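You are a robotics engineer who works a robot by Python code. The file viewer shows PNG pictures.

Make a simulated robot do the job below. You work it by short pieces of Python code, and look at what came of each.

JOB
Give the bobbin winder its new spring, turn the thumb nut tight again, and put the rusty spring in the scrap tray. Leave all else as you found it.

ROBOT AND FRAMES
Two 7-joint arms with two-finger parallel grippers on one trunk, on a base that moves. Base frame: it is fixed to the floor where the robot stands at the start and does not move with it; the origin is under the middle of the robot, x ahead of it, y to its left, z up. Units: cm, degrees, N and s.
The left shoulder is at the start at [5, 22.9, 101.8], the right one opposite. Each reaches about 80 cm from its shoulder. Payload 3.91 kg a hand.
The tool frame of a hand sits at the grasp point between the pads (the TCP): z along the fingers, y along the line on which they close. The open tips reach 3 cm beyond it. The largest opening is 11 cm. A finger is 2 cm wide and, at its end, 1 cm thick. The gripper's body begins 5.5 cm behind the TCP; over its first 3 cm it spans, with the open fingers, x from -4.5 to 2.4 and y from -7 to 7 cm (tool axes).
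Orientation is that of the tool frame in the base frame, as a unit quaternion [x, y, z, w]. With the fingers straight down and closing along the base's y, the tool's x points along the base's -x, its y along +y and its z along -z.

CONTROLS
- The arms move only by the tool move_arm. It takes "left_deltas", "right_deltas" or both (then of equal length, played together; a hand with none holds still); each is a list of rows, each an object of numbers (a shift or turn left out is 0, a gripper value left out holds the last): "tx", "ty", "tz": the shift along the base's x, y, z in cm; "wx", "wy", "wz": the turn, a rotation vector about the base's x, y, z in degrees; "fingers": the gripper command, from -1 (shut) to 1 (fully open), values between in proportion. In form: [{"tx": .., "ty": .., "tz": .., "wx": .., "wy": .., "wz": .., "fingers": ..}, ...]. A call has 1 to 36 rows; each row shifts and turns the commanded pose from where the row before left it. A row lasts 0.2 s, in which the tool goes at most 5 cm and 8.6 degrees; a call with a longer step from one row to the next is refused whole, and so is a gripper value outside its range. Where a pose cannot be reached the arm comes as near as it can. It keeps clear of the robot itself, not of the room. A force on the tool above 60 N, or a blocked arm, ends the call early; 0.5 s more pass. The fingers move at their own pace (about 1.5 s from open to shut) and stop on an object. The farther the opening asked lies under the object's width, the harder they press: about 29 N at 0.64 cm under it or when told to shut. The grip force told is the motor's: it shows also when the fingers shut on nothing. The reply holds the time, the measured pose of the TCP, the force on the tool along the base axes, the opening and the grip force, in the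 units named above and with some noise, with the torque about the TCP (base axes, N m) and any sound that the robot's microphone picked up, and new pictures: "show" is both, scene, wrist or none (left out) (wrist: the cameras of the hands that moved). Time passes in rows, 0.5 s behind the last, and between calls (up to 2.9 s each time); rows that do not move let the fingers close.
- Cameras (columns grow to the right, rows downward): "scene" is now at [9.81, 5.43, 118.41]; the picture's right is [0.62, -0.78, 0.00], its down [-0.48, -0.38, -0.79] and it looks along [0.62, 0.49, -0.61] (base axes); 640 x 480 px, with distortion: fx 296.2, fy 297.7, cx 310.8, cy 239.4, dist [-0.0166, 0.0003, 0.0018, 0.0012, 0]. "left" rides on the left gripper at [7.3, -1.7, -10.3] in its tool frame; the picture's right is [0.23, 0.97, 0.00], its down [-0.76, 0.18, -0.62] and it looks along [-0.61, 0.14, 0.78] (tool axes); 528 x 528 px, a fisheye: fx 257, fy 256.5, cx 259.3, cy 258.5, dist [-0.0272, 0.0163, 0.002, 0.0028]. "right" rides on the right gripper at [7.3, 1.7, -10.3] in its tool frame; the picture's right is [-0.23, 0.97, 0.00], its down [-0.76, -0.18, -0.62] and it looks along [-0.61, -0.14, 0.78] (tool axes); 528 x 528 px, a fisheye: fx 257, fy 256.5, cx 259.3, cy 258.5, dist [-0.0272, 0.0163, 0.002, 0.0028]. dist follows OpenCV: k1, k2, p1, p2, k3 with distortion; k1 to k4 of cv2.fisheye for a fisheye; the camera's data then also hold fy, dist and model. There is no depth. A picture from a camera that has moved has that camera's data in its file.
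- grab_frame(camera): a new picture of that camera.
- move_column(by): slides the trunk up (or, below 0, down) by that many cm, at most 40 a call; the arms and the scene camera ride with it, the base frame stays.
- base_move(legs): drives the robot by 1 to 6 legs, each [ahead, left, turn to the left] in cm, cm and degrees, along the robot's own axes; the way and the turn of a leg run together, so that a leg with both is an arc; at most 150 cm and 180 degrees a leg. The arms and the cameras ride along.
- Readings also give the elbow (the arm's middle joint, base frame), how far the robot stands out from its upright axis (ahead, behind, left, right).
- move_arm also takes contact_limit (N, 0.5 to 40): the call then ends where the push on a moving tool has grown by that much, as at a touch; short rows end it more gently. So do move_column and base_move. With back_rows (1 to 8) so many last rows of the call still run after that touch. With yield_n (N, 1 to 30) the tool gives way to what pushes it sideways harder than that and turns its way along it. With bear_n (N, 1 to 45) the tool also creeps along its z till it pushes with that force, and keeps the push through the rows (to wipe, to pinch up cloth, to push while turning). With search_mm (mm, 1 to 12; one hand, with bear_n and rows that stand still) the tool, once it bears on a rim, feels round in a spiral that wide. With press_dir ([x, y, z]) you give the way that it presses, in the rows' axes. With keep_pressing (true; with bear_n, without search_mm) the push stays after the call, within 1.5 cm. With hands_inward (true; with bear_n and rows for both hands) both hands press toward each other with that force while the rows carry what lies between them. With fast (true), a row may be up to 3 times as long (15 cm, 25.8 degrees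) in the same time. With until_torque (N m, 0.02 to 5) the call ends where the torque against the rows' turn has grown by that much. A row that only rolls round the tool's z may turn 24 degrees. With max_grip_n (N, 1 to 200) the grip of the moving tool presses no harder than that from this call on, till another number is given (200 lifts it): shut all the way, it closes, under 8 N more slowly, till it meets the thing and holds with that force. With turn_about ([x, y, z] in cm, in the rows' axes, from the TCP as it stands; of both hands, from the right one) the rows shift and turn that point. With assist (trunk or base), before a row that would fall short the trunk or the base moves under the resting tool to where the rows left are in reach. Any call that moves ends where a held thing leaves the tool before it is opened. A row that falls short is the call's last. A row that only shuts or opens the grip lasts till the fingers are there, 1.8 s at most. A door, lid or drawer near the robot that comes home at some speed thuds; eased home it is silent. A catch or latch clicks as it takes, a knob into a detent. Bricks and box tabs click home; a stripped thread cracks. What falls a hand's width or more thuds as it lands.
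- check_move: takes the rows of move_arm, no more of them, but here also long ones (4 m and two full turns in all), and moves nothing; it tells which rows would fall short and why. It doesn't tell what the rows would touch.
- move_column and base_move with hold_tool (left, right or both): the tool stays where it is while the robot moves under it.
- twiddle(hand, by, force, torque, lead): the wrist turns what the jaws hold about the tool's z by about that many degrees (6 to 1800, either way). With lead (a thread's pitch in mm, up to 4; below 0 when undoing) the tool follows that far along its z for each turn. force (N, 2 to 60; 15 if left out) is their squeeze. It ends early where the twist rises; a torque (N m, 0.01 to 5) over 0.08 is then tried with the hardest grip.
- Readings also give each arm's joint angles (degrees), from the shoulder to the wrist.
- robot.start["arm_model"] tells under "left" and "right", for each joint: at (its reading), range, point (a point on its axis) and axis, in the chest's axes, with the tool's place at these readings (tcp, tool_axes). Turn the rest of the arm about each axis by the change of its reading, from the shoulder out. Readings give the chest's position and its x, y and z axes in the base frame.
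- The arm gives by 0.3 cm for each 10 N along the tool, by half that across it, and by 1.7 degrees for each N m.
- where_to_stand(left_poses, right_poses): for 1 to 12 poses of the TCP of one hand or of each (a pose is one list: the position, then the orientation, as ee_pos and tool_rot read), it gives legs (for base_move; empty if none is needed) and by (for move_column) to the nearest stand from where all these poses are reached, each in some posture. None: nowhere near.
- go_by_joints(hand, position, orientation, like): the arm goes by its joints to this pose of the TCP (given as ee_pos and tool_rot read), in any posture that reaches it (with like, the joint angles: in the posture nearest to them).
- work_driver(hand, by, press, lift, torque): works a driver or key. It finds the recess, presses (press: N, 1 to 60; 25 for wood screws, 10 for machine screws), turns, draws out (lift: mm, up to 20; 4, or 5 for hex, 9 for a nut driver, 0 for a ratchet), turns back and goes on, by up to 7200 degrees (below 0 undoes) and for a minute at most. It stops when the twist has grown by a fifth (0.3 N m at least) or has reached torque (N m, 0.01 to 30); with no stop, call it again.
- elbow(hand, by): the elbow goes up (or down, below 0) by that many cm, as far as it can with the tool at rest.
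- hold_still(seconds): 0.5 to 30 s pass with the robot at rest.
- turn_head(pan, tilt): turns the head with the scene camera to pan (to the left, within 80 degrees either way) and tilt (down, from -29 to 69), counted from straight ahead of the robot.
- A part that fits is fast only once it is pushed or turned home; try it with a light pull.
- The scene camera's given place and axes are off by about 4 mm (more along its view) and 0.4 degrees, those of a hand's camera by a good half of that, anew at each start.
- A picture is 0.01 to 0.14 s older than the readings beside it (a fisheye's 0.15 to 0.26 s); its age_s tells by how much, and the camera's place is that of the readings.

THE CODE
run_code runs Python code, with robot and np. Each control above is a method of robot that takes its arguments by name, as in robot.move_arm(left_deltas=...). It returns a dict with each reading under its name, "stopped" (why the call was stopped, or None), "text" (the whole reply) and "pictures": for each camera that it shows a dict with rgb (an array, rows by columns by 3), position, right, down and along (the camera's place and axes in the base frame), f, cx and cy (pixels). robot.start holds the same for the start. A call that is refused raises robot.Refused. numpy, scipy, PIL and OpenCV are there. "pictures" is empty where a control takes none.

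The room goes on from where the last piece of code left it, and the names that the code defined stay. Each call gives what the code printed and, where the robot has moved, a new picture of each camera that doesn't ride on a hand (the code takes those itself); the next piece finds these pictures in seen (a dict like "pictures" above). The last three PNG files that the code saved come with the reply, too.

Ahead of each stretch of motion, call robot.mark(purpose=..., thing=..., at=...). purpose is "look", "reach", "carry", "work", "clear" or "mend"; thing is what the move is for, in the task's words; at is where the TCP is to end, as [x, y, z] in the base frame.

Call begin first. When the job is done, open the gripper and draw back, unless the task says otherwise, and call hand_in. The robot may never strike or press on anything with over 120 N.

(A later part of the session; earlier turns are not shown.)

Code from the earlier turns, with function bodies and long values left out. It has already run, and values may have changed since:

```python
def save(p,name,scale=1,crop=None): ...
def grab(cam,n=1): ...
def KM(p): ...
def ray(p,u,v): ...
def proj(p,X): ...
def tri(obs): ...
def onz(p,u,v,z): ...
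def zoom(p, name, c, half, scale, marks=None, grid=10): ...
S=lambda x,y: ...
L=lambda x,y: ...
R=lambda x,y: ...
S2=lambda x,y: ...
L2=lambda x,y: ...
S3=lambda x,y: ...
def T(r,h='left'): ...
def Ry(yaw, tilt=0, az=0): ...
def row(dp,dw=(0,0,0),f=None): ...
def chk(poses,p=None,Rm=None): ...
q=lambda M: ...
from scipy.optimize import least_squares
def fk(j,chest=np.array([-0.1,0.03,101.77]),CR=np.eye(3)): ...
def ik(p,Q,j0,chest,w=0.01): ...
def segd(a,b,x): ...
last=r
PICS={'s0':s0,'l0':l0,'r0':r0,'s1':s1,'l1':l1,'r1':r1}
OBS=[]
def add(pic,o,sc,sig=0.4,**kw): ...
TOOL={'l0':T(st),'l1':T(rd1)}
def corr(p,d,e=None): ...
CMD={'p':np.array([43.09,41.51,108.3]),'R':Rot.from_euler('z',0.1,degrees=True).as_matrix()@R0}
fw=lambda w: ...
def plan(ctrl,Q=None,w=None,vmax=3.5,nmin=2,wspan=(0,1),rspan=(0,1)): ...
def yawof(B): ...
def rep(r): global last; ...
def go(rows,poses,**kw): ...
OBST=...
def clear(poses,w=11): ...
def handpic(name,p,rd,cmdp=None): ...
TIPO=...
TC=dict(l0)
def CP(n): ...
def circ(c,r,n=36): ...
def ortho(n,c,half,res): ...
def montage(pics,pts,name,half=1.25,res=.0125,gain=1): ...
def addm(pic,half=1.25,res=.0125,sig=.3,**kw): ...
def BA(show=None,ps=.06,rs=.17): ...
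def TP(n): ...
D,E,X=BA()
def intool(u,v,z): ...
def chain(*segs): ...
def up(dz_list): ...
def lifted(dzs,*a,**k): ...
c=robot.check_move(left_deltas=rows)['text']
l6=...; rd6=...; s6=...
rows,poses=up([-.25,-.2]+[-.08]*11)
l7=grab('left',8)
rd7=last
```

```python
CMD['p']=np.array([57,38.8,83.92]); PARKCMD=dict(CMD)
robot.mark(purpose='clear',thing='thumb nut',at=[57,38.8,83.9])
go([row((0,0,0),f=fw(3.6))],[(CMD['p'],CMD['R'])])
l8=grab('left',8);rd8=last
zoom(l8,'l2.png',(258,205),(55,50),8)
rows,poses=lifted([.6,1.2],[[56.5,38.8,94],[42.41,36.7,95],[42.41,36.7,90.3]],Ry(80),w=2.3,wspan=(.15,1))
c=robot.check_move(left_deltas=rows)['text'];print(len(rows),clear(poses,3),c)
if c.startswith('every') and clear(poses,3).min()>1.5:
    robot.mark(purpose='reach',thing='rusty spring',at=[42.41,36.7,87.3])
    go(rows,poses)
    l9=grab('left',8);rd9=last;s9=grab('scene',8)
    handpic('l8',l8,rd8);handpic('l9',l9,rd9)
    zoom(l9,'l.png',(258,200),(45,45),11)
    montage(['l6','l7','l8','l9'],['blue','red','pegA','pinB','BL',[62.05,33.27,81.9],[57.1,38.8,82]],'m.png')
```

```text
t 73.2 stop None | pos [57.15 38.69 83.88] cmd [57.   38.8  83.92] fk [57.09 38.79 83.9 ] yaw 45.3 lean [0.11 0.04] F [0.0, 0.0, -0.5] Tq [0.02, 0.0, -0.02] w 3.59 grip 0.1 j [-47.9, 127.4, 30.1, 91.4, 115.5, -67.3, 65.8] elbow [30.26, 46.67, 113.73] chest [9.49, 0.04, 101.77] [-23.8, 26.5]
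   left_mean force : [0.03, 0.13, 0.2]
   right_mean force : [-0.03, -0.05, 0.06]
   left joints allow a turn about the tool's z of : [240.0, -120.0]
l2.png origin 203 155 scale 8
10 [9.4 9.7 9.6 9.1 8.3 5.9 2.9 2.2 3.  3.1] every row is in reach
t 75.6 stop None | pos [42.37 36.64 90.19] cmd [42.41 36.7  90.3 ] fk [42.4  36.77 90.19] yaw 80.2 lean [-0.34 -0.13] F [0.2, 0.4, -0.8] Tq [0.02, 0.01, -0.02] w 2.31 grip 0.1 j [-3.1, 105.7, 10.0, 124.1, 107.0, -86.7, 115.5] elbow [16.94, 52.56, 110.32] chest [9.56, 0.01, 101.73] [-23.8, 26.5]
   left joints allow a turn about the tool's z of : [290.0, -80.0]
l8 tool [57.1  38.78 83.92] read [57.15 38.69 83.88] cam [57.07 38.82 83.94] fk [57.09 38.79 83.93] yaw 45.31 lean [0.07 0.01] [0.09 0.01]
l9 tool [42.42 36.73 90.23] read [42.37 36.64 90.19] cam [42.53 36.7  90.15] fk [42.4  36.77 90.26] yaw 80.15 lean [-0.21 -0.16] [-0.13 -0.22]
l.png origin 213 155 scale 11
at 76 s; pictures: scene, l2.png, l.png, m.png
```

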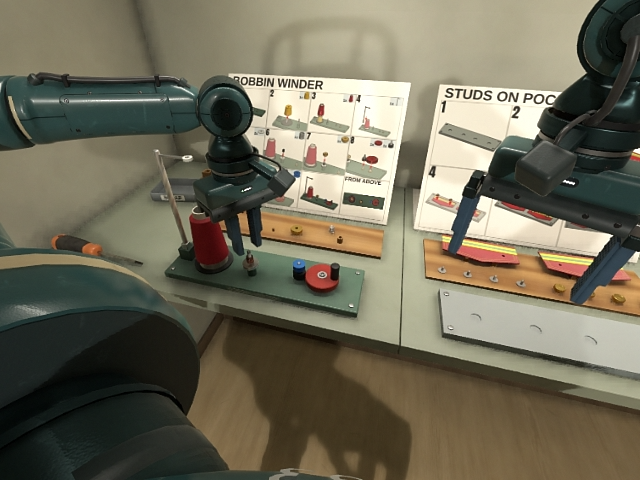

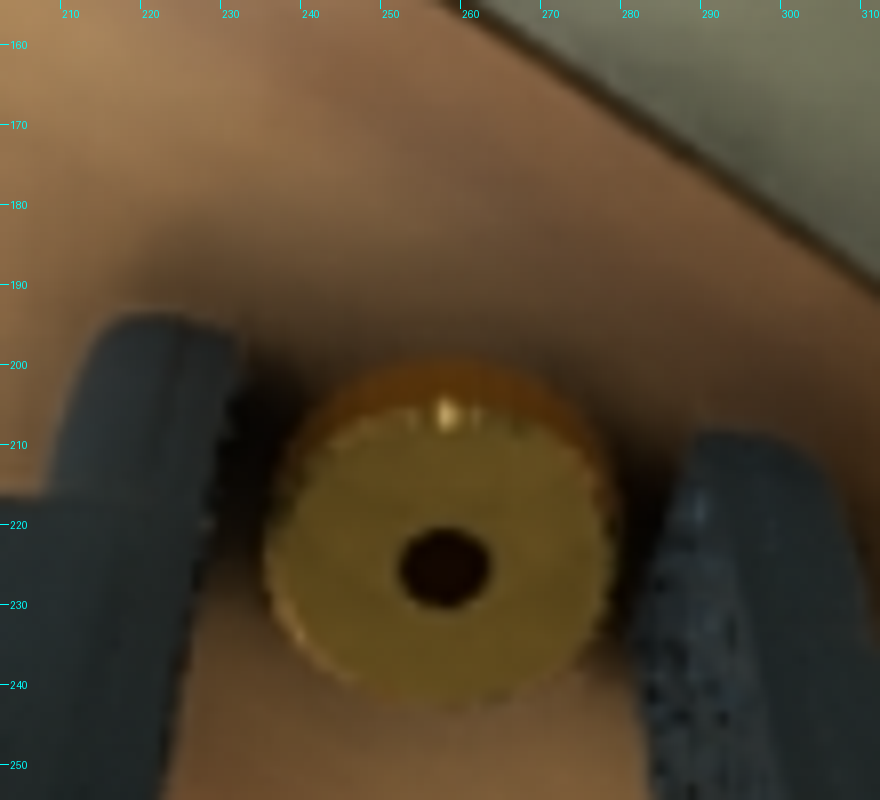

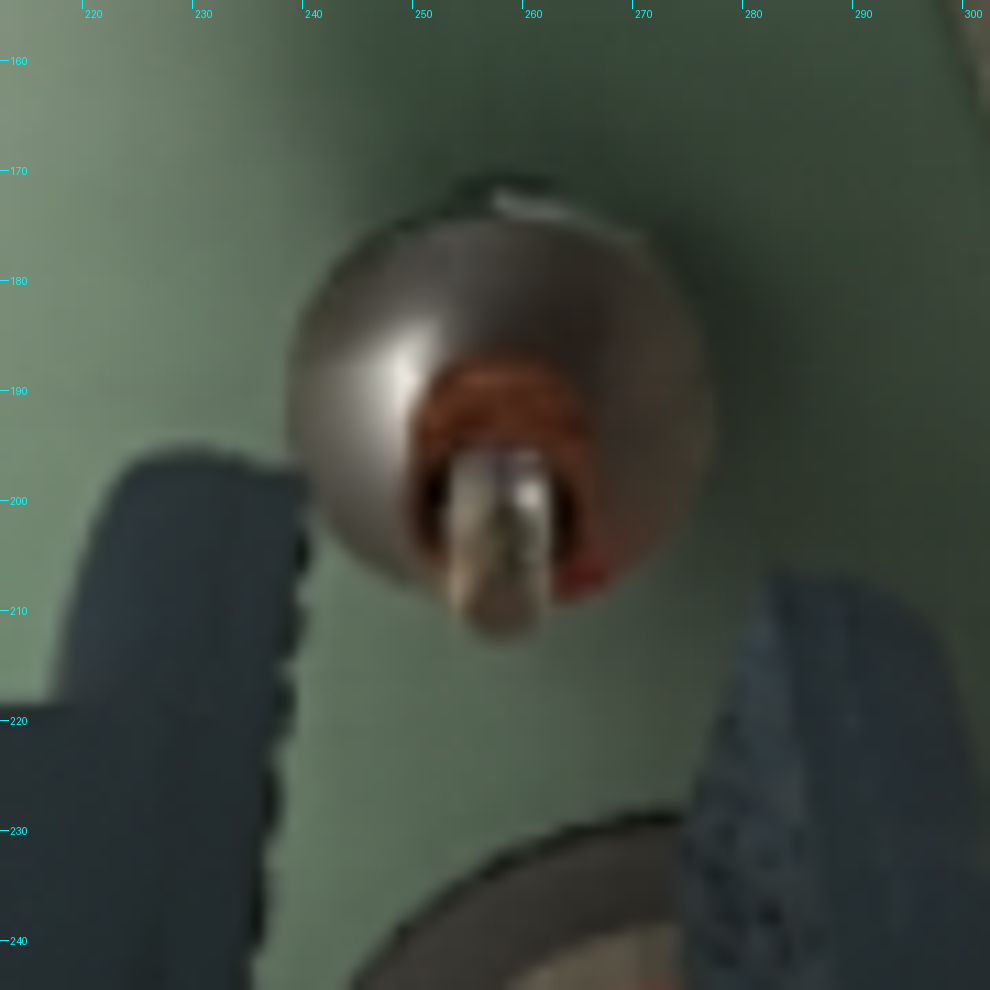

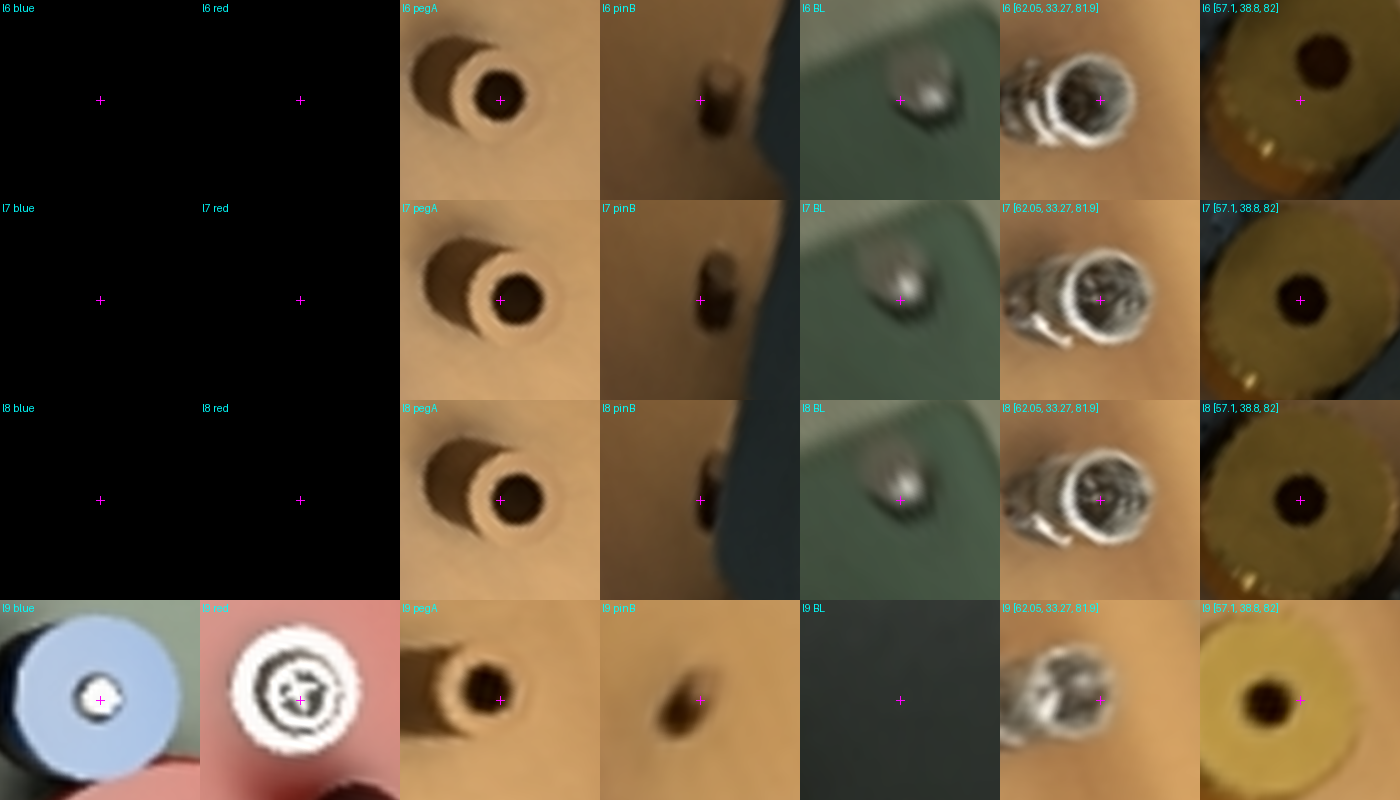

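```python
l9b=grab('left',8)
print(l9['position'],l9b['position'],l9b['age_s'],np.abs(l9b['rgb'].astype(int)-l9['rgb']).mean(),robot.grab_frame(camera='left')['text'])
handpic('l9b',l9b,rd9)
montage(['l9','l9b'],['blue','red','pegA','pinB',[42.41,36.73,86.45],[62.05,33.27,81.9],[57.1,38.8,82]],'m.png')
zoom(l9b,'l.png',(258,200),(45,45),11)
```

```text
[ 42.98  29.24 100.47] [ 42.98  29.24 100.47] 0.213 0.3540554694674013 taken
l9b tool [42.42 36.73 90.23] read [42.37 36.64 90.19] cam [42.53 36.7  90.15] fk [42.4  36.77 90.26] yaw 80.15 lean [-0.21 -0.16] [-0.13 -0.22]
l.png origin 213 155 scale 11
at 76 s; pictures: m.png, l.png
```

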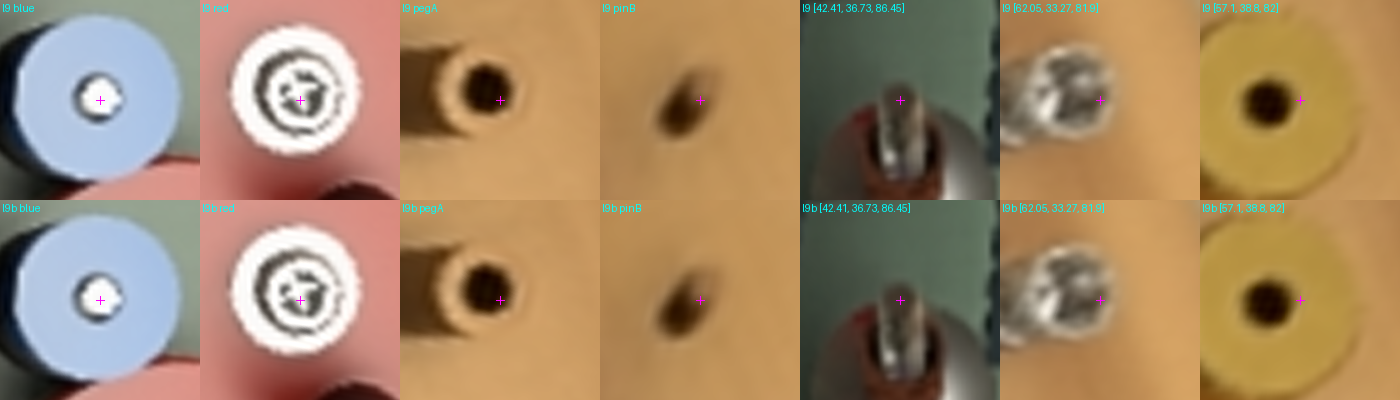

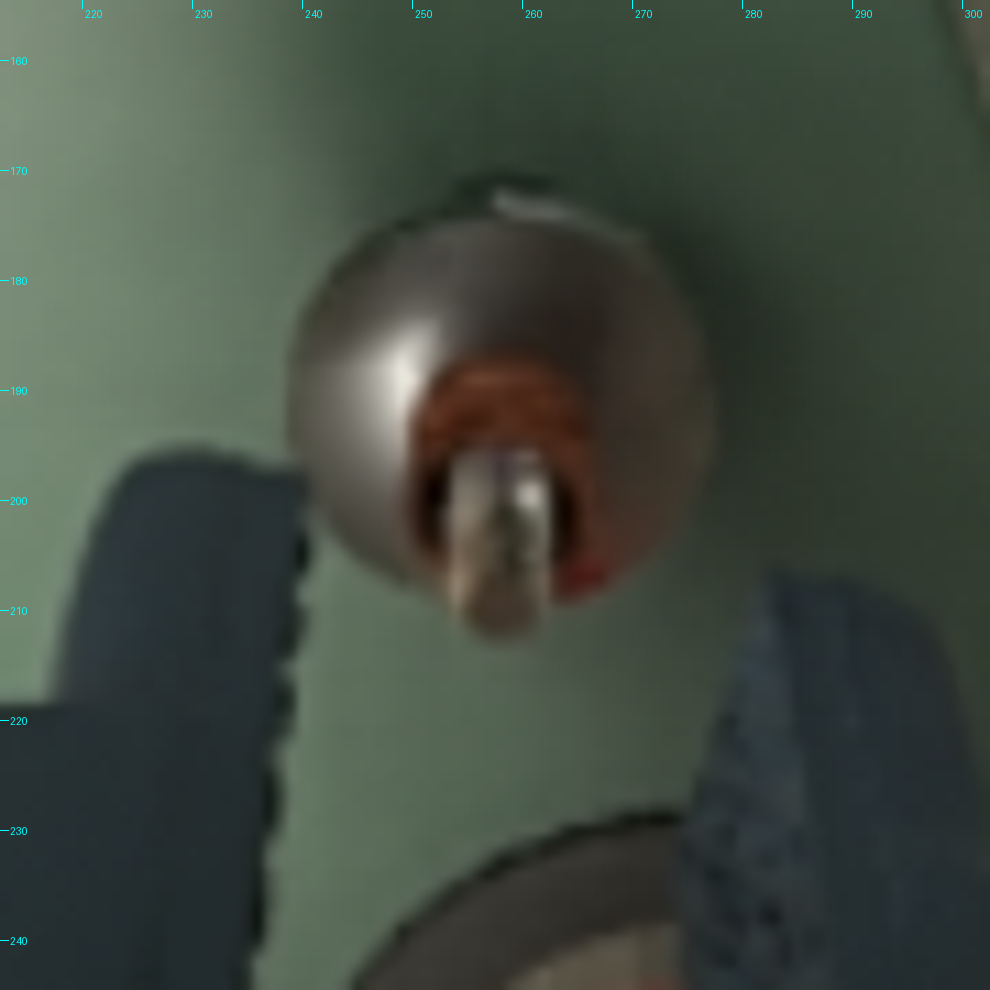

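```python
X['sprT']=np.array([62.05,33.27,81.9]);X['park']=np.array([57.1,38.8,82.])
addm('l6',pegA=(499,95),pinB=(720,101),sprT=(1091,99));addm('l6',sig=.7,BL=(927,90))
addm('l8',pegA=(519,499),sprT=(1109,496),park=(1300,500),pinB=(716,492));addm('l8',sig=.7,BL=(899,481))
addm('l9',blue=(100,696),red=(302,692),pegA=(487,689),pinB=(686,702),sprT=(1072,692),park=(1267,704))
LAG={'l2':(.15,.15),'l3':(.08,.1),'l6':(.2,.15),'l9':(.2,.15),'l5':(-.1,.1)}
def BA(show=None,ps=.05,rs=.12):
    names=sorted({o[1] for o in OBS}); names=[n for n in names if sum(o[1]==n for o in OBS)>1]
    pics=sorted({o[0] for o in OBS})
    X0=[X[n] if n in X else tri([(CP(o[0]),o[2],o[3]) for o in OBS if o[1]==n])[0] for n in names]
    def un(x): return dict(zip('slr',x[:18].reshape(3,6))),dict(zip(pics,x[20:20+6*len(pics)].reshape(-1,6))),dict(zip(names,x[20+6*len(pics):].reshape(-1,3)))
    def f(x,v=False):
        D,E,X=un(x);res=[]
        for pc in pics:
            ob=[o for o in OBS if o[0]==pc and o[1] in X]
            e=proj(corr(PICS[pc],D[pc[0]],E[pc]),[X[o[1]] for o in ob])-[o[2:4] for o in ob]
            if v: print(pc,'rms',np.sqrt((e**2).mean()).round(2),E[pc],[(o[1],ee.round(1).tolist()) for o,ee in zip(ob,e) if np.abs(ee).max()>.7])
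            res+=list((e/np.array([o[4] for o in ob])[:,None]).ravel())
            if pc[0]=='l':
                et=E[pc][:3]+np.cross(np.radians(E[pc][3:]),TOOL[pc][0]-PICS[pc]['position'])
                m,s_=LAG.get(pc,(0,ps))
                res+=list((et-[0,0,m])/[ps,ps,s_])+list(E[pc][3:]/[rs,rs,.5 if pc in LAG else rs])
            else: res+=list(E[pc][:3]/.08)+list(E[pc][3:]/.06)
        e=proj(corr(TC,D['l']),[(t[0]*(1+x[18]),t[1],3+x[19]) for t in TIPO])-[t[2:] for t in TIPO]
        if v: print('tip',e.ravel(),x[18:20])
        res+=list(e.ravel()/.7)+[x[18]/.05,x[19]/.06]
        res+=list(D['s']/[.3,.3,.5,.3,.3,.3])+list(D['l']/[.17,.17,.3,.2,.2,.2])+list(D['r']/[.17,.17,.3,.2,.2,.2])
        return np.array(res)
    s=least_squares(f,np.r_[np.zeros(20+6*len(pics)),np.ravel(X0)]); f(s.x,True)
    D_,E_,X_=un(s.x); print(D_); sd=un(np.sqrt(np.diag(np.linalg.inv(s.jac.T@s.jac))))
    for n in (show or names): print(n,X_[n],'+-',sd[2][n])
    return D_,E_,X_
D,E,X=BA(['nut','park','sprT','pegA','pinB','blue'])
for n in ('l2','l3','l4','l5','l9'):
    a,B=TP(n);print(n,a,np.degrees(B[:2,2]),'nut0 in tool',B.T@(X['nut']-a))
a,B=TP('l8');print('park in tool',B.T@(X['park']-a))
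N=X['nut'];A=lambda z:np.r_[N[:2],z]
m=np.vstack([circ(A(83.85),1.4),circ(A(83.85),.55,20),circ(A(85.2),.55,20),circ(A(86.45),.25,12),circ(A(81.2),.75,20)])
zoom(l9,'l.png',(258,195),(30,30),15,marks=proj(CP('l9'),m))
zoom(l6,'l2.png',(475,95),(45,40),11,marks=proj(CP('l6'),m))
zoom(s6,'s.png',(250,262),(20,20),20,marks=proj(CP('s1'),m))
```

```text
l0 rms 0.17 [-0.02  0.01 -0.01  0.08 -0.03  0.02] []
l1 rms 0.23 [-0.02 -0.01  0.03  0.09  0.01 -0.03] []
l2 rms 0.16 [ 0.02 -0.02  0.27 -0.01  0.02 -0.  ] []
l3 rms 0.15 [ 0.05  0.06  0.14 -0.02 -0.05 -0.04] []
l4 rms 0.12 [-0.   -0.03  0.01 -0.01  0.03 -0.06] []
l5 rms 0.27 [ 0.07  0.   -0.13  0.02 -0.05  0.15] []
l6 rms 0.13 [ 0.01 -0.07  0.19 -0.04  0.01  0.71] []
l8 rms 0.08 [-0.07  0.   -0.05  0.01  0.01 -0.02] []
l9 rms 0.08 [-0.04 -0.01  0.25 -0.01 -0.05 -0.4 ] []
r0 rms 0.21 [ 0.02 -0.02 -0.04 -0.02  0.    0.  ] []
r1 rms 0.37 [-0.01  0.05  0.05  0.02 -0.01  0.01] [('red', [0.4, 0.7])]
s0 rms 0.19 [ 0.   -0.   -0.01  0.    0.01 -0.02] []
s1 rms 0.2 [-0.01 -0.01  0.01 -0.02 -0.    0.02] []
tip [ 0.98  0.45  0.5   0.79 -0.18  0.01 -0.55  0.67  1.18  0.38 -1.54 -0.12
 -0.59 -0.06] [-0.04  0.01]
{'s': array([ 0.07,  0.13, -0.15, -0.57,  0.21, -0.1 ]), 'l': array([ 0.04,  0.07,  0.04, -0.05,  0.08,  0.26]), 'r': array([ 0.15,  0.03, -0.02, -0.04,  0.21, -0.09])}
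nut [42.43 36.74 86.68] +- [0.03 0.04 0.09]
park [57.03 38.81 81.91] +- [0.06 0.07 0.14]
sprT [62.15 33.3  81.77] +- [0.13 0.04 0.18]
pegA [60.27 29.97 81.79] +- [0.06 0.04 0.11]
pinB [54.49 43.27 80.87] +- [0.04 0.05 0.1 ]
blue [46.86 29.54 84.61] +- [0.03 0.03 0.09]
l2 [42.48 36.81 92.62] [-0.3   0.05] nut0 in tool [ 0.08 -0.    5.95]
l3 [42.46 36.71 88.64] [0.27 0.02] nut0 in tool [-0.02  0.04  1.96]
l4 [42.42 36.75 88.9 ] [0.42 0.05] nut0 in tool [0.01 0.   2.22]
l5 [42.37 36.68 89.42] [0.58 0.25] nut0 in tool [-0.01 -0.06  2.74]
l9 [42.44 36.73 90.48] [-0.16 -0.17] nut0 in tool [-0.03 -0.    3.81]
park in tool [-0.02  0.02  1.95]
l.png origin 228 165 scale 15
l2.png origin 430 55 scale 11
s.png origin 230 242 scale 20
at 76 s; pictures: l.png, l2.png, s.png
```

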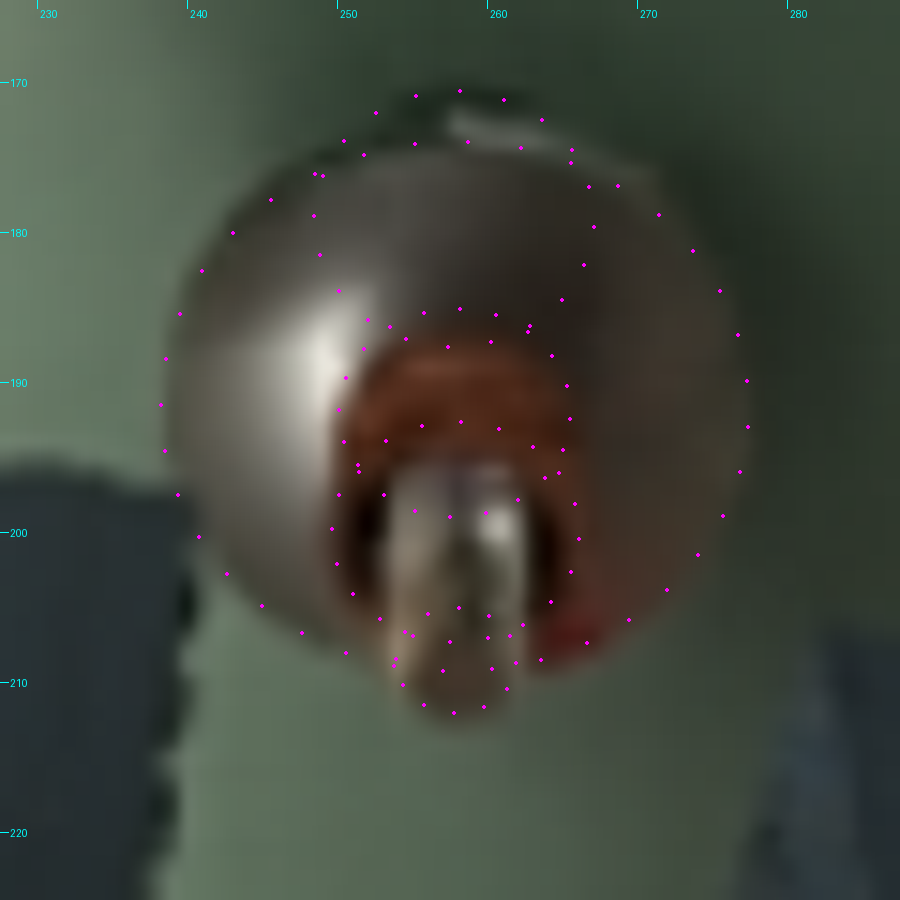

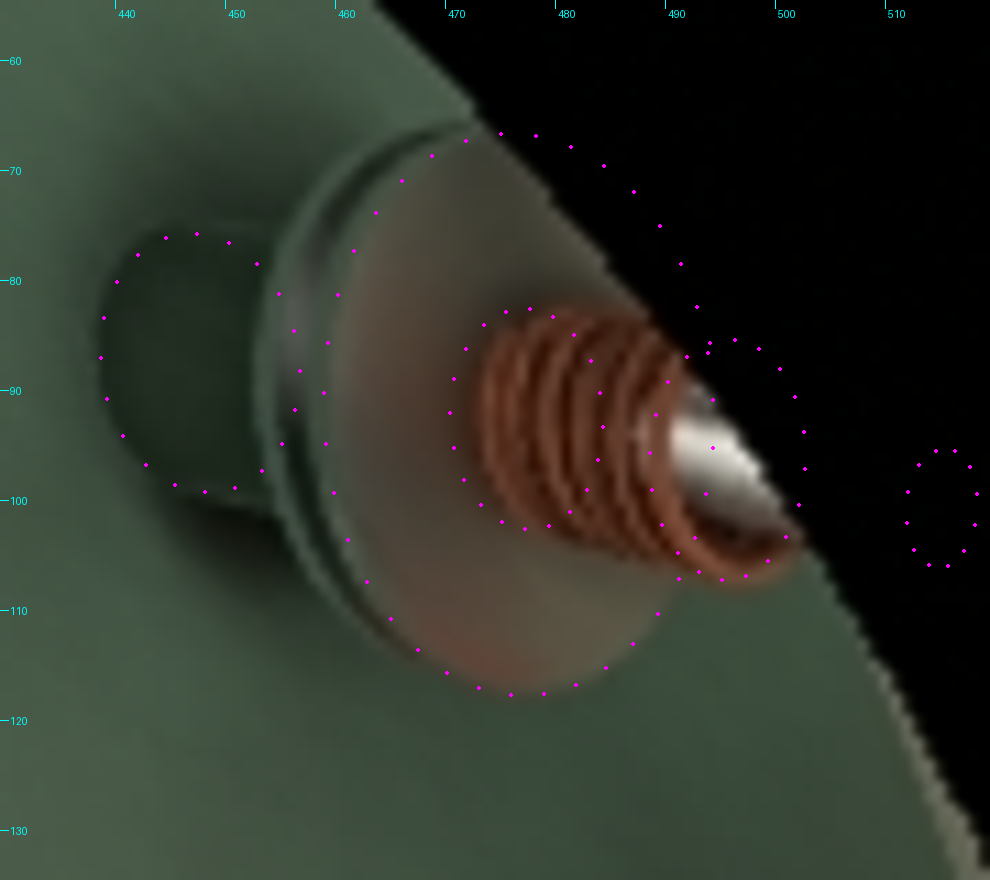

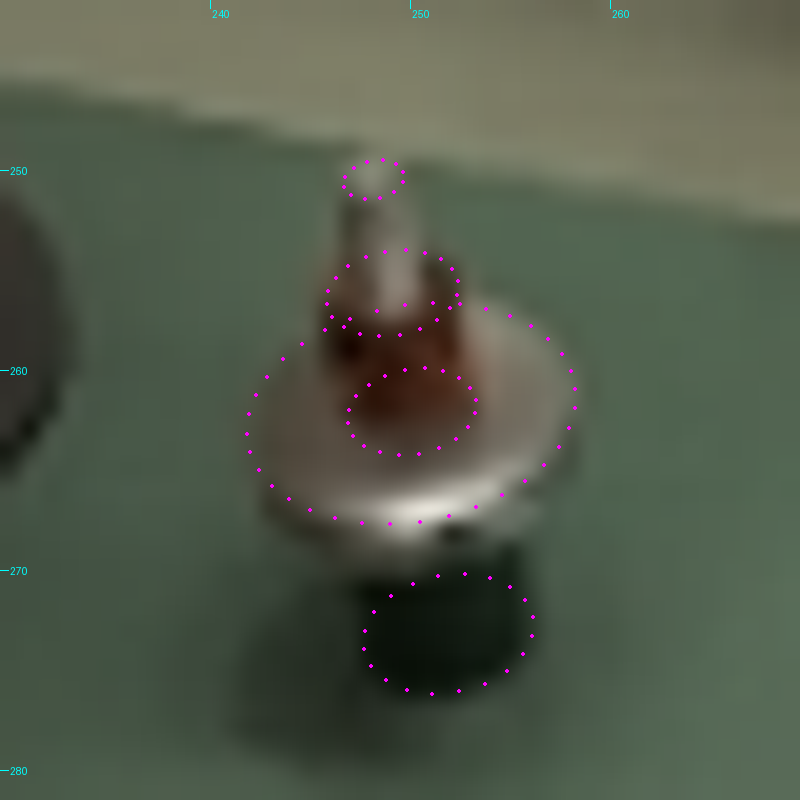

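```python
rows,poses=plan([[42.42,36.71,87.38]],Ry(80),vmax=1.2)
r=go(rows,poses,contact_limit=6)
if r['stopped'] is None:
    go([row((0,0,0),f=-1)],[(CMD['p'],CMD['R'])],max_grip_n=8)
l10=grab('left',8);rd10=last;handpic('l10',l10,rd10)
zoom(l10,'l.png',(258,205),(45,45),11)
```

```text
t 77.4 stop None | pos [42.41 36.71 87.29] cmd [42.42 36.71 87.38] fk [42.43 36.77 87.25] yaw 80.0 lean [-0.34 -0.13] F [0.6, -0.4, -0.1] Tq [-0.01, 0.02, -0.02] w 2.31 grip 0.1 j [-6.0, 104.3, 7.8, 125.2, 102.9, -83.2, 116.2] elbow [17.02, 53.01, 109.57] chest [9.55, 0.02, 101.73] [-23.8, 26.5]
   left joints allow a turn about the tool's z of : [290.0, -80.0]
t 78.5 stop None | pos [42.39 36.7  87.28] cmd [42.42 36.71 87.38] fk [42.36 36.76 87.19] yaw 80.0 lean [0. 0.] F [0.3, -0.2, -0.6] Tq [0.0, -0.01, -0.01] w 1.1 grip 11.9 j [-5.7, 104.2, 7.5, 125.6, 102.4, -83.2, 116.4] elbow [16.98, 52.96, 109.48] chest [9.56, 0.02, 101.73] [-23.8, 26.5]
   left_mean force : [-0.08, -0.07, 0.22]
   right_mean force : [0.28, 0.04, 0.03]
   left joints allow a turn about the tool's z of : [290.0, -80.0]
l10 tool [42.38 36.73 87.26] read [42.39 36.7  87.28] cam [42.45 36.64 87.25] fk [42.36 36.76 87.26] yaw 80.0 lean [-0.    0.05] [-0.01  0.11]
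l.png origin 213 160 scale 11
at 79 s; pictures: scene, l.png
```

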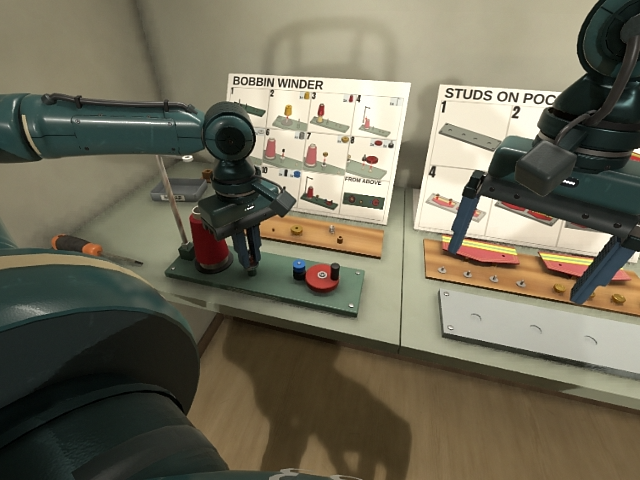

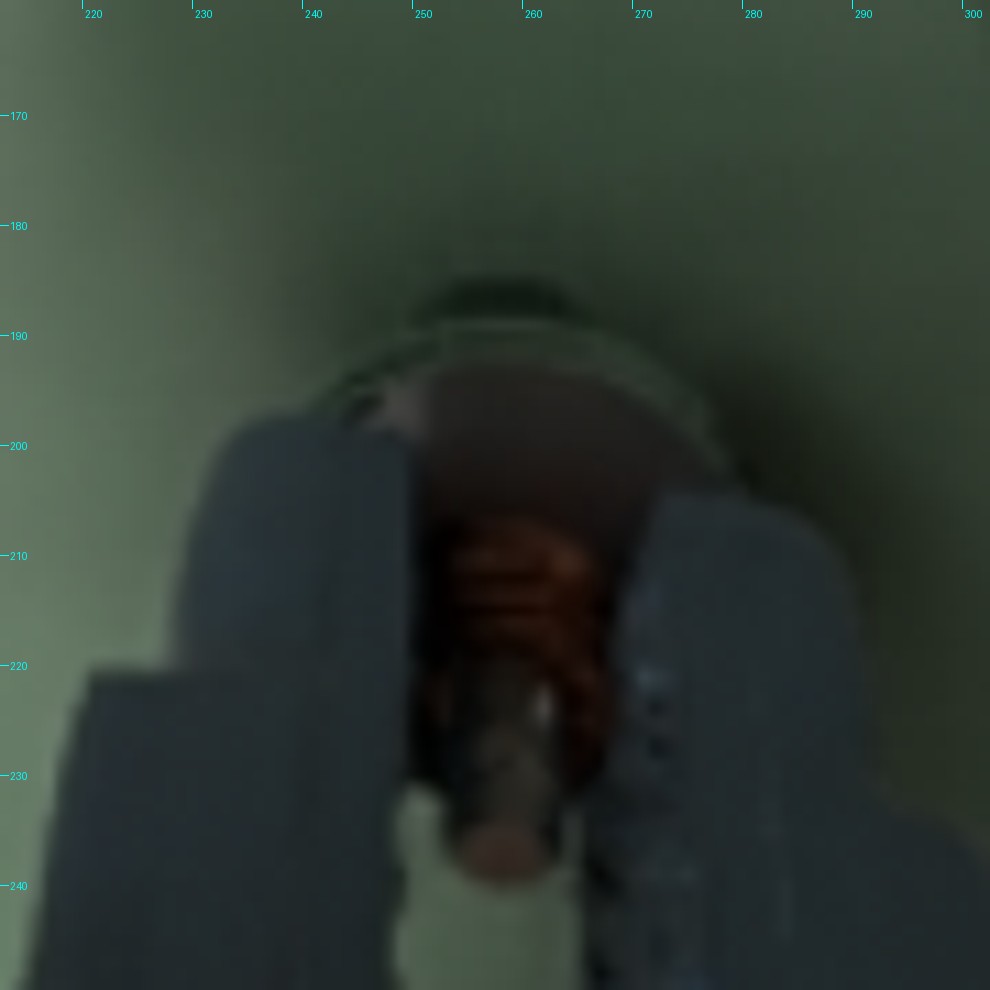

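```python
QT=Ry(66,20,54); tipT=np.array([51.7,74.0,81.35]); pT=tipT-3*QT[:,2]; print(pT)
rows,poses=lifted([.4,.7,1.0,1.3],[[42.6,36.5,101],[59,36,103],[52,56,104],[49.5,70,101],pT],QT,vmax=4.2,rspan=(.25,.9))
def armclear(poses,j):
    ch=np.array([9.46,0,101.8]);j=np.array(j)
    for p,Q in poses:
        j,e=ik(p,Q,j,ch);P=fk(j,ch)[2]
        print(p,j.round(0),'elb',P[3].round(0),'fore',round(min(segd(P[3],P[5],o) for o in OBST),1),'hand',clear([(p,Q)],2)[0],round(e,1))
armclear(poses,last['left_joint angles'])
print(len(rows),robot.check_move(left_deltas=rows)['text'])
```

```text
[51.1  73.17 84.17]
[42.42 36.71 87.78] [ -5. 105.   8. 125. 103. -84. 116.] elb [ 17.  53. 110.] fore 8.3 hand 1.9 0.0
[42.42 36.71 88.48] [ -5. 105.   9. 125. 104. -84. 116.] elb [ 17.  53. 110.] fore 8.8 hand 2.3 0.0
[42.42 36.71 89.48] [ -4. 106.   9. 125. 106. -86. 116.] elb [ 17.  53. 110.] fore 9.5 hand 3.1 0.0
[42.42 36.71 90.78] [ -3. 106.  10. 124. 108. -87. 115.] elb [ 17.  53. 111.] fore 10.4 hand 3.1 0.0
[42.56 36.68 92.15] [ -3. 108.  12. 123. 110. -88. 115.] elb [ 17.  52. 112.] fore 11.5 hand 3.1 0.0
[43.83 36.77 95.23] [ -5. 113.  17. 118. 115. -89. 112.] elb [ 17.  51. 114.] fore 14.0 hand 2.8 0.0
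[46.33 37.64 98.12] [-10. 118.  21. 110. 119. -89. 107.] elb [ 19.  50. 116.] fore 16.2 hand 3.0 0.0
[ 48.91  39.77 100.13] [-14. 121.  23. 101. 121. -91. 101.] elb [ 20.  49. 118.] fore 17.5 hand 5.4 0.0
[ 50.77  43.03 101.27] [-16. 123.  24.  93. 120. -92.  94.] elb [ 21.  49. 118.] fore 18.0 hand 7.0 0.0
[ 51.75  46.81 101.71] [-18. 122.  23.  87. 117. -93.  86.] elb [ 21.  49. 118.] fore 17.7 hand 7.5 0.0
[ 52.11  50.72 101.62] [-18. 121.  22.  82. 113. -92.  79.] elb [ 21.  49. 117.] fore 17.1 hand 8.4 0.0
[ 52.08  54.63 101.09] [-18. 119.  20.  78. 110. -91.  72.] elb [ 21.  50. 116.] fore 16.5 hand 8.9 0.0
[ 51.81  58.44 100.14] [-18. 116.  19.  74. 106. -89.  66.] elb [ 21.  50. 115.] fore 15.8 hand 8.7 0.0
[51.43 62.09 98.72] [-18. 114.  17.  70. 103. -87.  60.] elb [ 20.  51. 114.] fore 15.2 hand 8.3 0.0
[51.05 65.48 96.74] [-19. 111.  16.  67. 101. -83.  54.] elb [ 20.  52. 112.] fore 14.5 hand 8.1 0.0
[50.78 68.42 94.15] [-21. 109.  15.  64.  99. -78.  50.] elb [ 20.  52. 111.] fore 13.7 hand 8.5 0.0
[50.7  70.75 90.98] [-25. 106.  15.  62.  98. -72.  46.] elb [ 20.  52. 109.] fore 13.0 hand 9.3 0.0
[50.84 72.34 87.39] [-32. 106.  16.  59. 100. -65.  44.] elb [ 21.  53. 108.] fore 12.3 hand 10.7 0.0
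[51.02 72.99 85.06] [-39. 106.  18.  57. 103. -61.  42.] elb [ 22.  52. 108.] fore 11.7 hand 11.3 0.0
[51.1  73.17 84.17] [-41. 107.  18.  56. 104. -60.  42.] elb [ 22.  52. 108.] fore 11.5 hand 11.5 0.0
20 every row is in reach
at 79 s; pictures: scene
```

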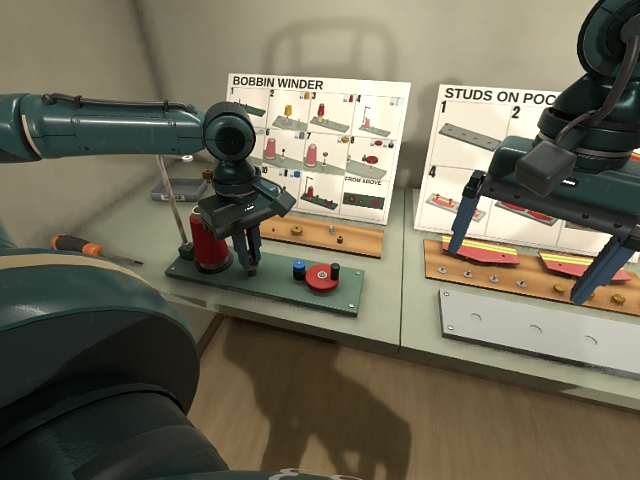

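```python
robot.mark(purpose='carry',thing='rusty spring',at=[float(v) for v in pT.round(1)])
go(rows,poses)
l11=grab('left',6);rd11=last;handpic('l11',l11,rd11);s11=grab('scene',6)
save(l11,'l.png',2);zoom(s11,'s.png',(210,225),(70,60),8)
```

```text
t 83.0 stop None | pos [51.08 73.15 84.14] cmd [51.1  73.17 84.17] fk [51.13 73.07 84.03] yaw 66.7 lean [11.31 15.95] F [0.5, 0.2, -0.4] Tq [0.0, 0.02, 0.01] w 1.1 grip 11.8 j [-41.5, 106.5, 18.6, 56.4, 103.9, -60.0, 42.0] elbow [22.44, 52.35, 107.78] chest [9.55, 0.02, 101.73] [-23.8, 26.5]
   left joints allow a turn about the tool's z of : [210.0, -130.0]
l11 tool [51.13 73.08 84.12] read [51.08 73.15 84.14] cam [51.2  73.04 84.18] fk [51.13 73.07 84.1 ] yaw 66.77 lean [11.39 15.91] [11.41 15.89]
s.png origin 140 165 scale 8
at 83 s; pictures: scene, l.png, s.png
```

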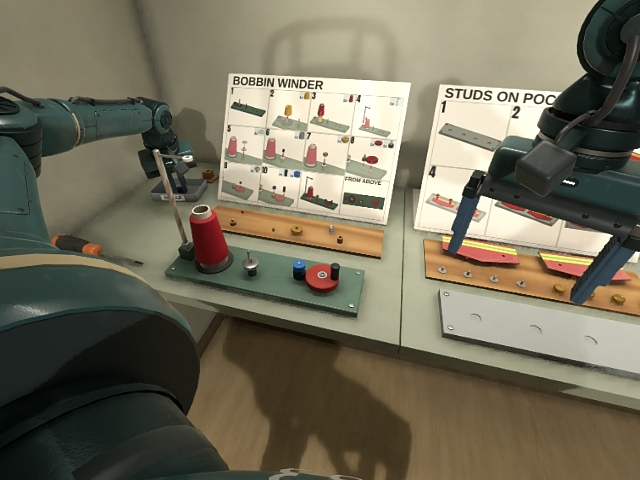

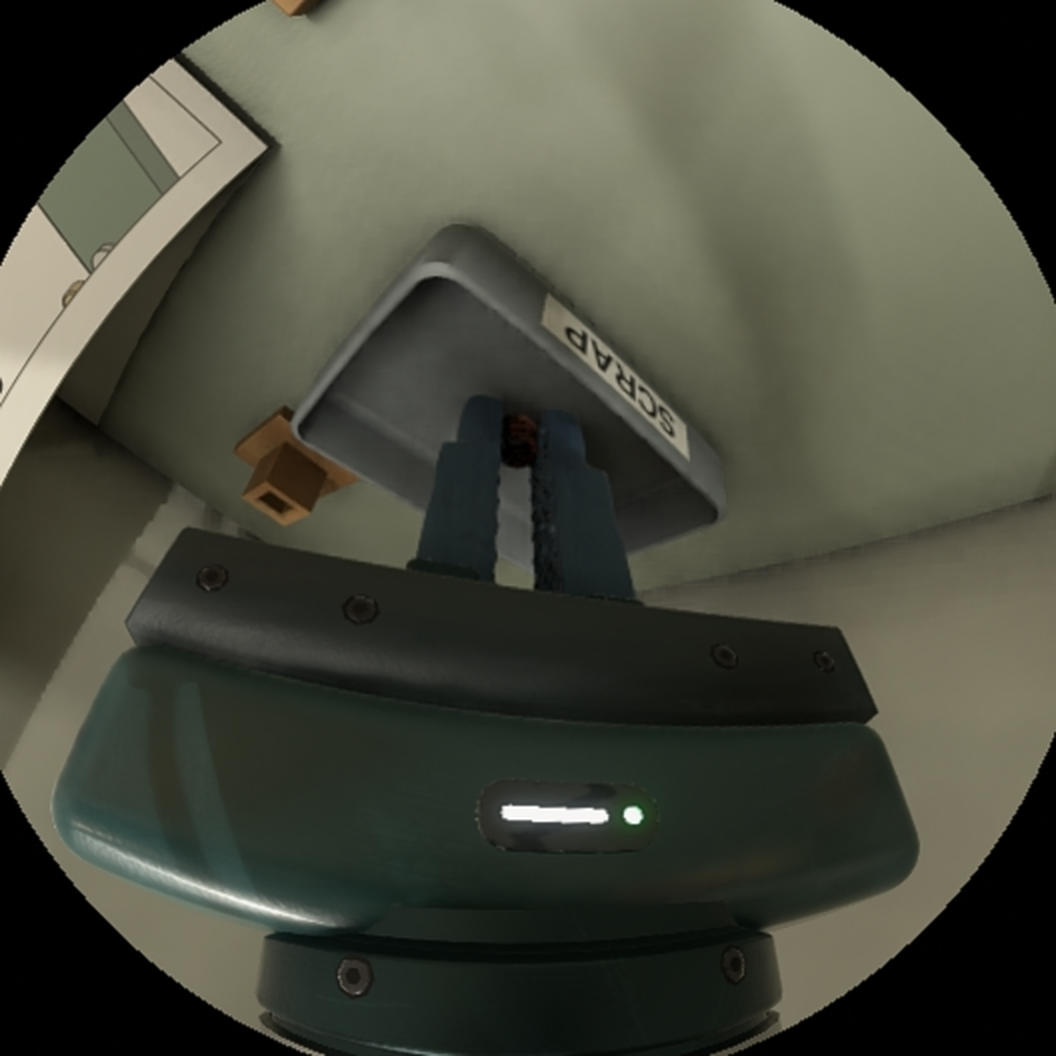

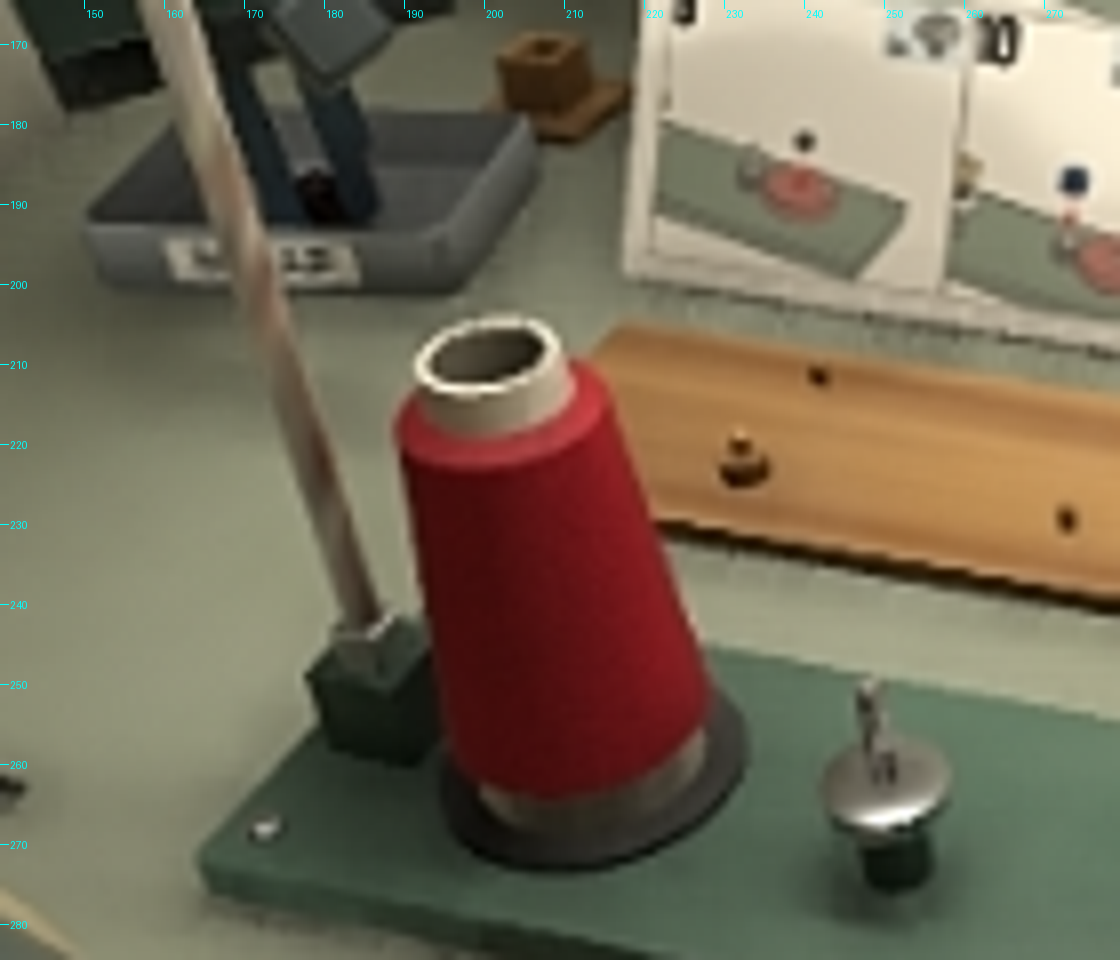

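```python
bl,br,tl=np.array([56.15,64.5,79.9]),np.array([73.35,25.7,79.9]),np.array([67.8,68.5,106.6])
OBST=np.vstack([OBST,[bl+(br-bl)*a+(tl-bl)*b for a in np.linspace(0,1,40) for b in np.linspace(0,1,30)]])
rows,poses=up([-.25,-.15]);rows+=[row((0,0,0)),row((0,0,0),f=fw(2.4)),row((0,0,0))];poses+=[poses[-1]]*3
robot.mark(purpose='clear',thing='rusty spring',at=[51.1,73.2,83.8])
go(rows,poses)
l12=grab('left',4);save(l12,'l2.png',3,(110,80,410,330))
rows,poses=plan([[49,71,101],[50,52,103],[62.15,33.3,98],[62.15,33.3,85.8]],Ry(80),vmax=4.2,rspan=(.1,.8))
rows+=[row((0,0,0))];poses+=[poses[-1]]
armclear(poses,last['left_joint angles'])
print(len(rows),robot.check_move(left_deltas=rows)['text'])
```

```text
t 84.3 stop None | pos [51.05 73.17 83.77] cmd [51.1  73.17 83.77] fk [51.11 73.12 83.69] yaw 66.7 lean [11.31 15.95] F [-0.1, 0.7, -0.9] Tq [0.01, -0.03, 0.01] w 2.45 grip 0.1 j [-42.2, 106.5, 18.7, 56.3, 104.1, -59.5, 42.0] elbow [22.1, 52.39, 107.74] chest [9.56, 0.02, 101.73] [-23.8, 26.5]
   left_mean force : [-0.28, 0.09, 0.15]
   right_mean force : [0.16, 0.33, 0.02]
   left joints allow a turn about the tool's z of : [210.0, -130.0]
[50.93 72.95 85.14] [-38. 106.  18.  57. 102. -62.  42.] elb [ 22.  53. 108.] fore 11.8 hand 5.8 0.0
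[50.59 72.01 88.37] [-29. 105.  16.  61.  98. -68.  44.] elb [ 20.  53. 108.] fore 12.5 hand 7.0 0.0
[50.36 70.07 91.84] [-22. 106.  15.  64.  96. -75.  47.] elb [ 20.  53. 109.] fore 13.2 hand 7.5 0.0
[50.41 67.3  94.69] [-18. 108.  15.  67.  97. -80.  52.] elb [ 19.  52. 111.] fore 13.8 hand 7.6 0.0
[50.78 63.93 96.77] [-16. 110.  16.  71.  99. -84.  58.] elb [ 19.  52. 112.] fore 14.2 hand 7.3 0.0
[51.45 60.24 98.12] [-16. 113.  17.  75. 102. -87.  64.] elb [ 20.  51. 113.] fore 14.5 hand 7.4 0.0
[52.37 56.43 98.82] [-18. 116.  19.  78. 106. -88.  70.] elb [ 21.  50. 115.] fore 14.8 hand 8.1 0.0
[53.49 52.61 98.98] [-22. 120.  21.  80. 110. -88.  76.] elb [ 22.  49. 116.] fore 15.2 hand 8.7 0.0
[54.78 48.85 98.67] [-25. 123.  24.  82. 115. -86.  82.] elb [ 24.  48. 117.] fore 15.7 hand 8.5 0.0
[56.2  45.21 97.9 ] [-30. 127.  26.  82. 119. -85.  87.] elb [ 26.  47. 118.] fore 16.0 hand 9.5 0.0
[57.71 41.73 96.65] [-34. 131.  29.  82. 122. -82.  91.] elb [ 28.  46. 118.] fore 15.8 hand 9.8 0.0
[59.25 38.53 94.85] [-39. 134.  31.  81. 126. -80.  94.] elb [ 30.  44. 118.] fore 15.4 hand 8.7 0.0
[60.7  35.77 92.38] [-44. 138.  32.  81. 127. -76.  97.] elb [ 32.  43. 118.] fore 14.9 hand 7.5 0.0
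[61.81 33.85 89.09] [-49. 140.  33.  81. 127. -71.  99.] elb [ 34.  42. 117.] fore 14.0 hand 5.9 0.0
[62.12 33.34 86.72] [-52. 141.  33.  81. 126. -68. 100.] elb [ 35.  41. 116.] fore 13.1 hand 4.9 0.0
[62.15 33.3  85.8 ] [-53. 141.  32.  81. 126. -67. 100.] elb [ 35.  41. 115.] fore 12.7 hand 4.5 0.0
[62.15 33.3  85.8 ] [-53. 141.  32.  81. 126. -67. 100.] elb [ 35.  41. 115.] fore 12.7 hand 4.5 0.0
17 every row is in reach
at 84 s; pictures: scene, l2.png
```

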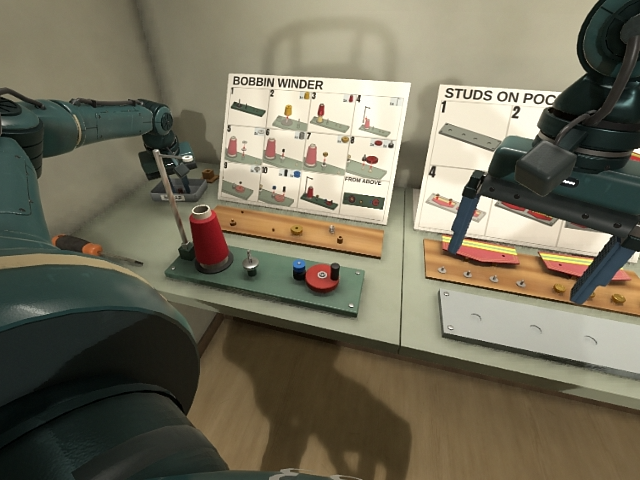

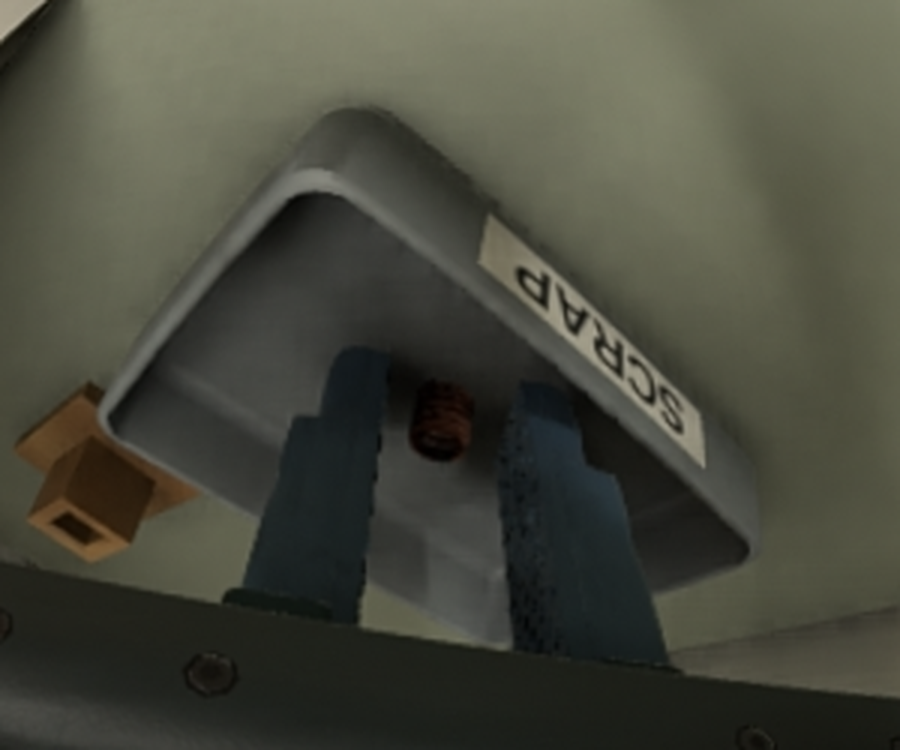

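```python
robot.mark(purpose='reach',thing='new spring',at=[62.15,33.3,83.8])
go(rows,poses)
l13=grab('left',8);rd13=last;handpic('l13',l13,rd13);s13=grab('scene',6)
zoom(l13,'l.png',(258,205),(45,45),11)
montage(['l2','l4','l8','l13'],['pegA','pinB','BR','sprT','park','blue','red'],'m.png')
save(l13,'l2.png',2)
```

```text
t 87.9 stop None | pos [62.15 33.31 85.59] cmd [62.15 33.3  85.8 ] fk [62.11 33.23 85.62] yaw 79.9 lean [-0.09 -0.07] F [-0.5, 1.3, -0.7] Tq [0.01, 0.0, 0.0] w 2.45 grip 0.0 j [-53.1, 141.0, 32.9, 81.3, 125.5, -67.1, 100.5] elbow [35.36, 41.39, 115.5] chest [9.56, 0.02, 101.73] [-23.8, 26.5]
   left joints allow a turn about the tool's z of : [280.0, -70.0]
l13 tool [62.13 33.24 85.68] read [62.15 33.31 85.59] cam [62.19 33.21 85.72] fk [62.11 33.23 85.69] yaw 80.08 lean [-0.1  -0.13] [-0.13 -0.16]
l.png origin 213 160 scale 11
at 88 s; pictures: scene, l.png, m.png, l2.png
```

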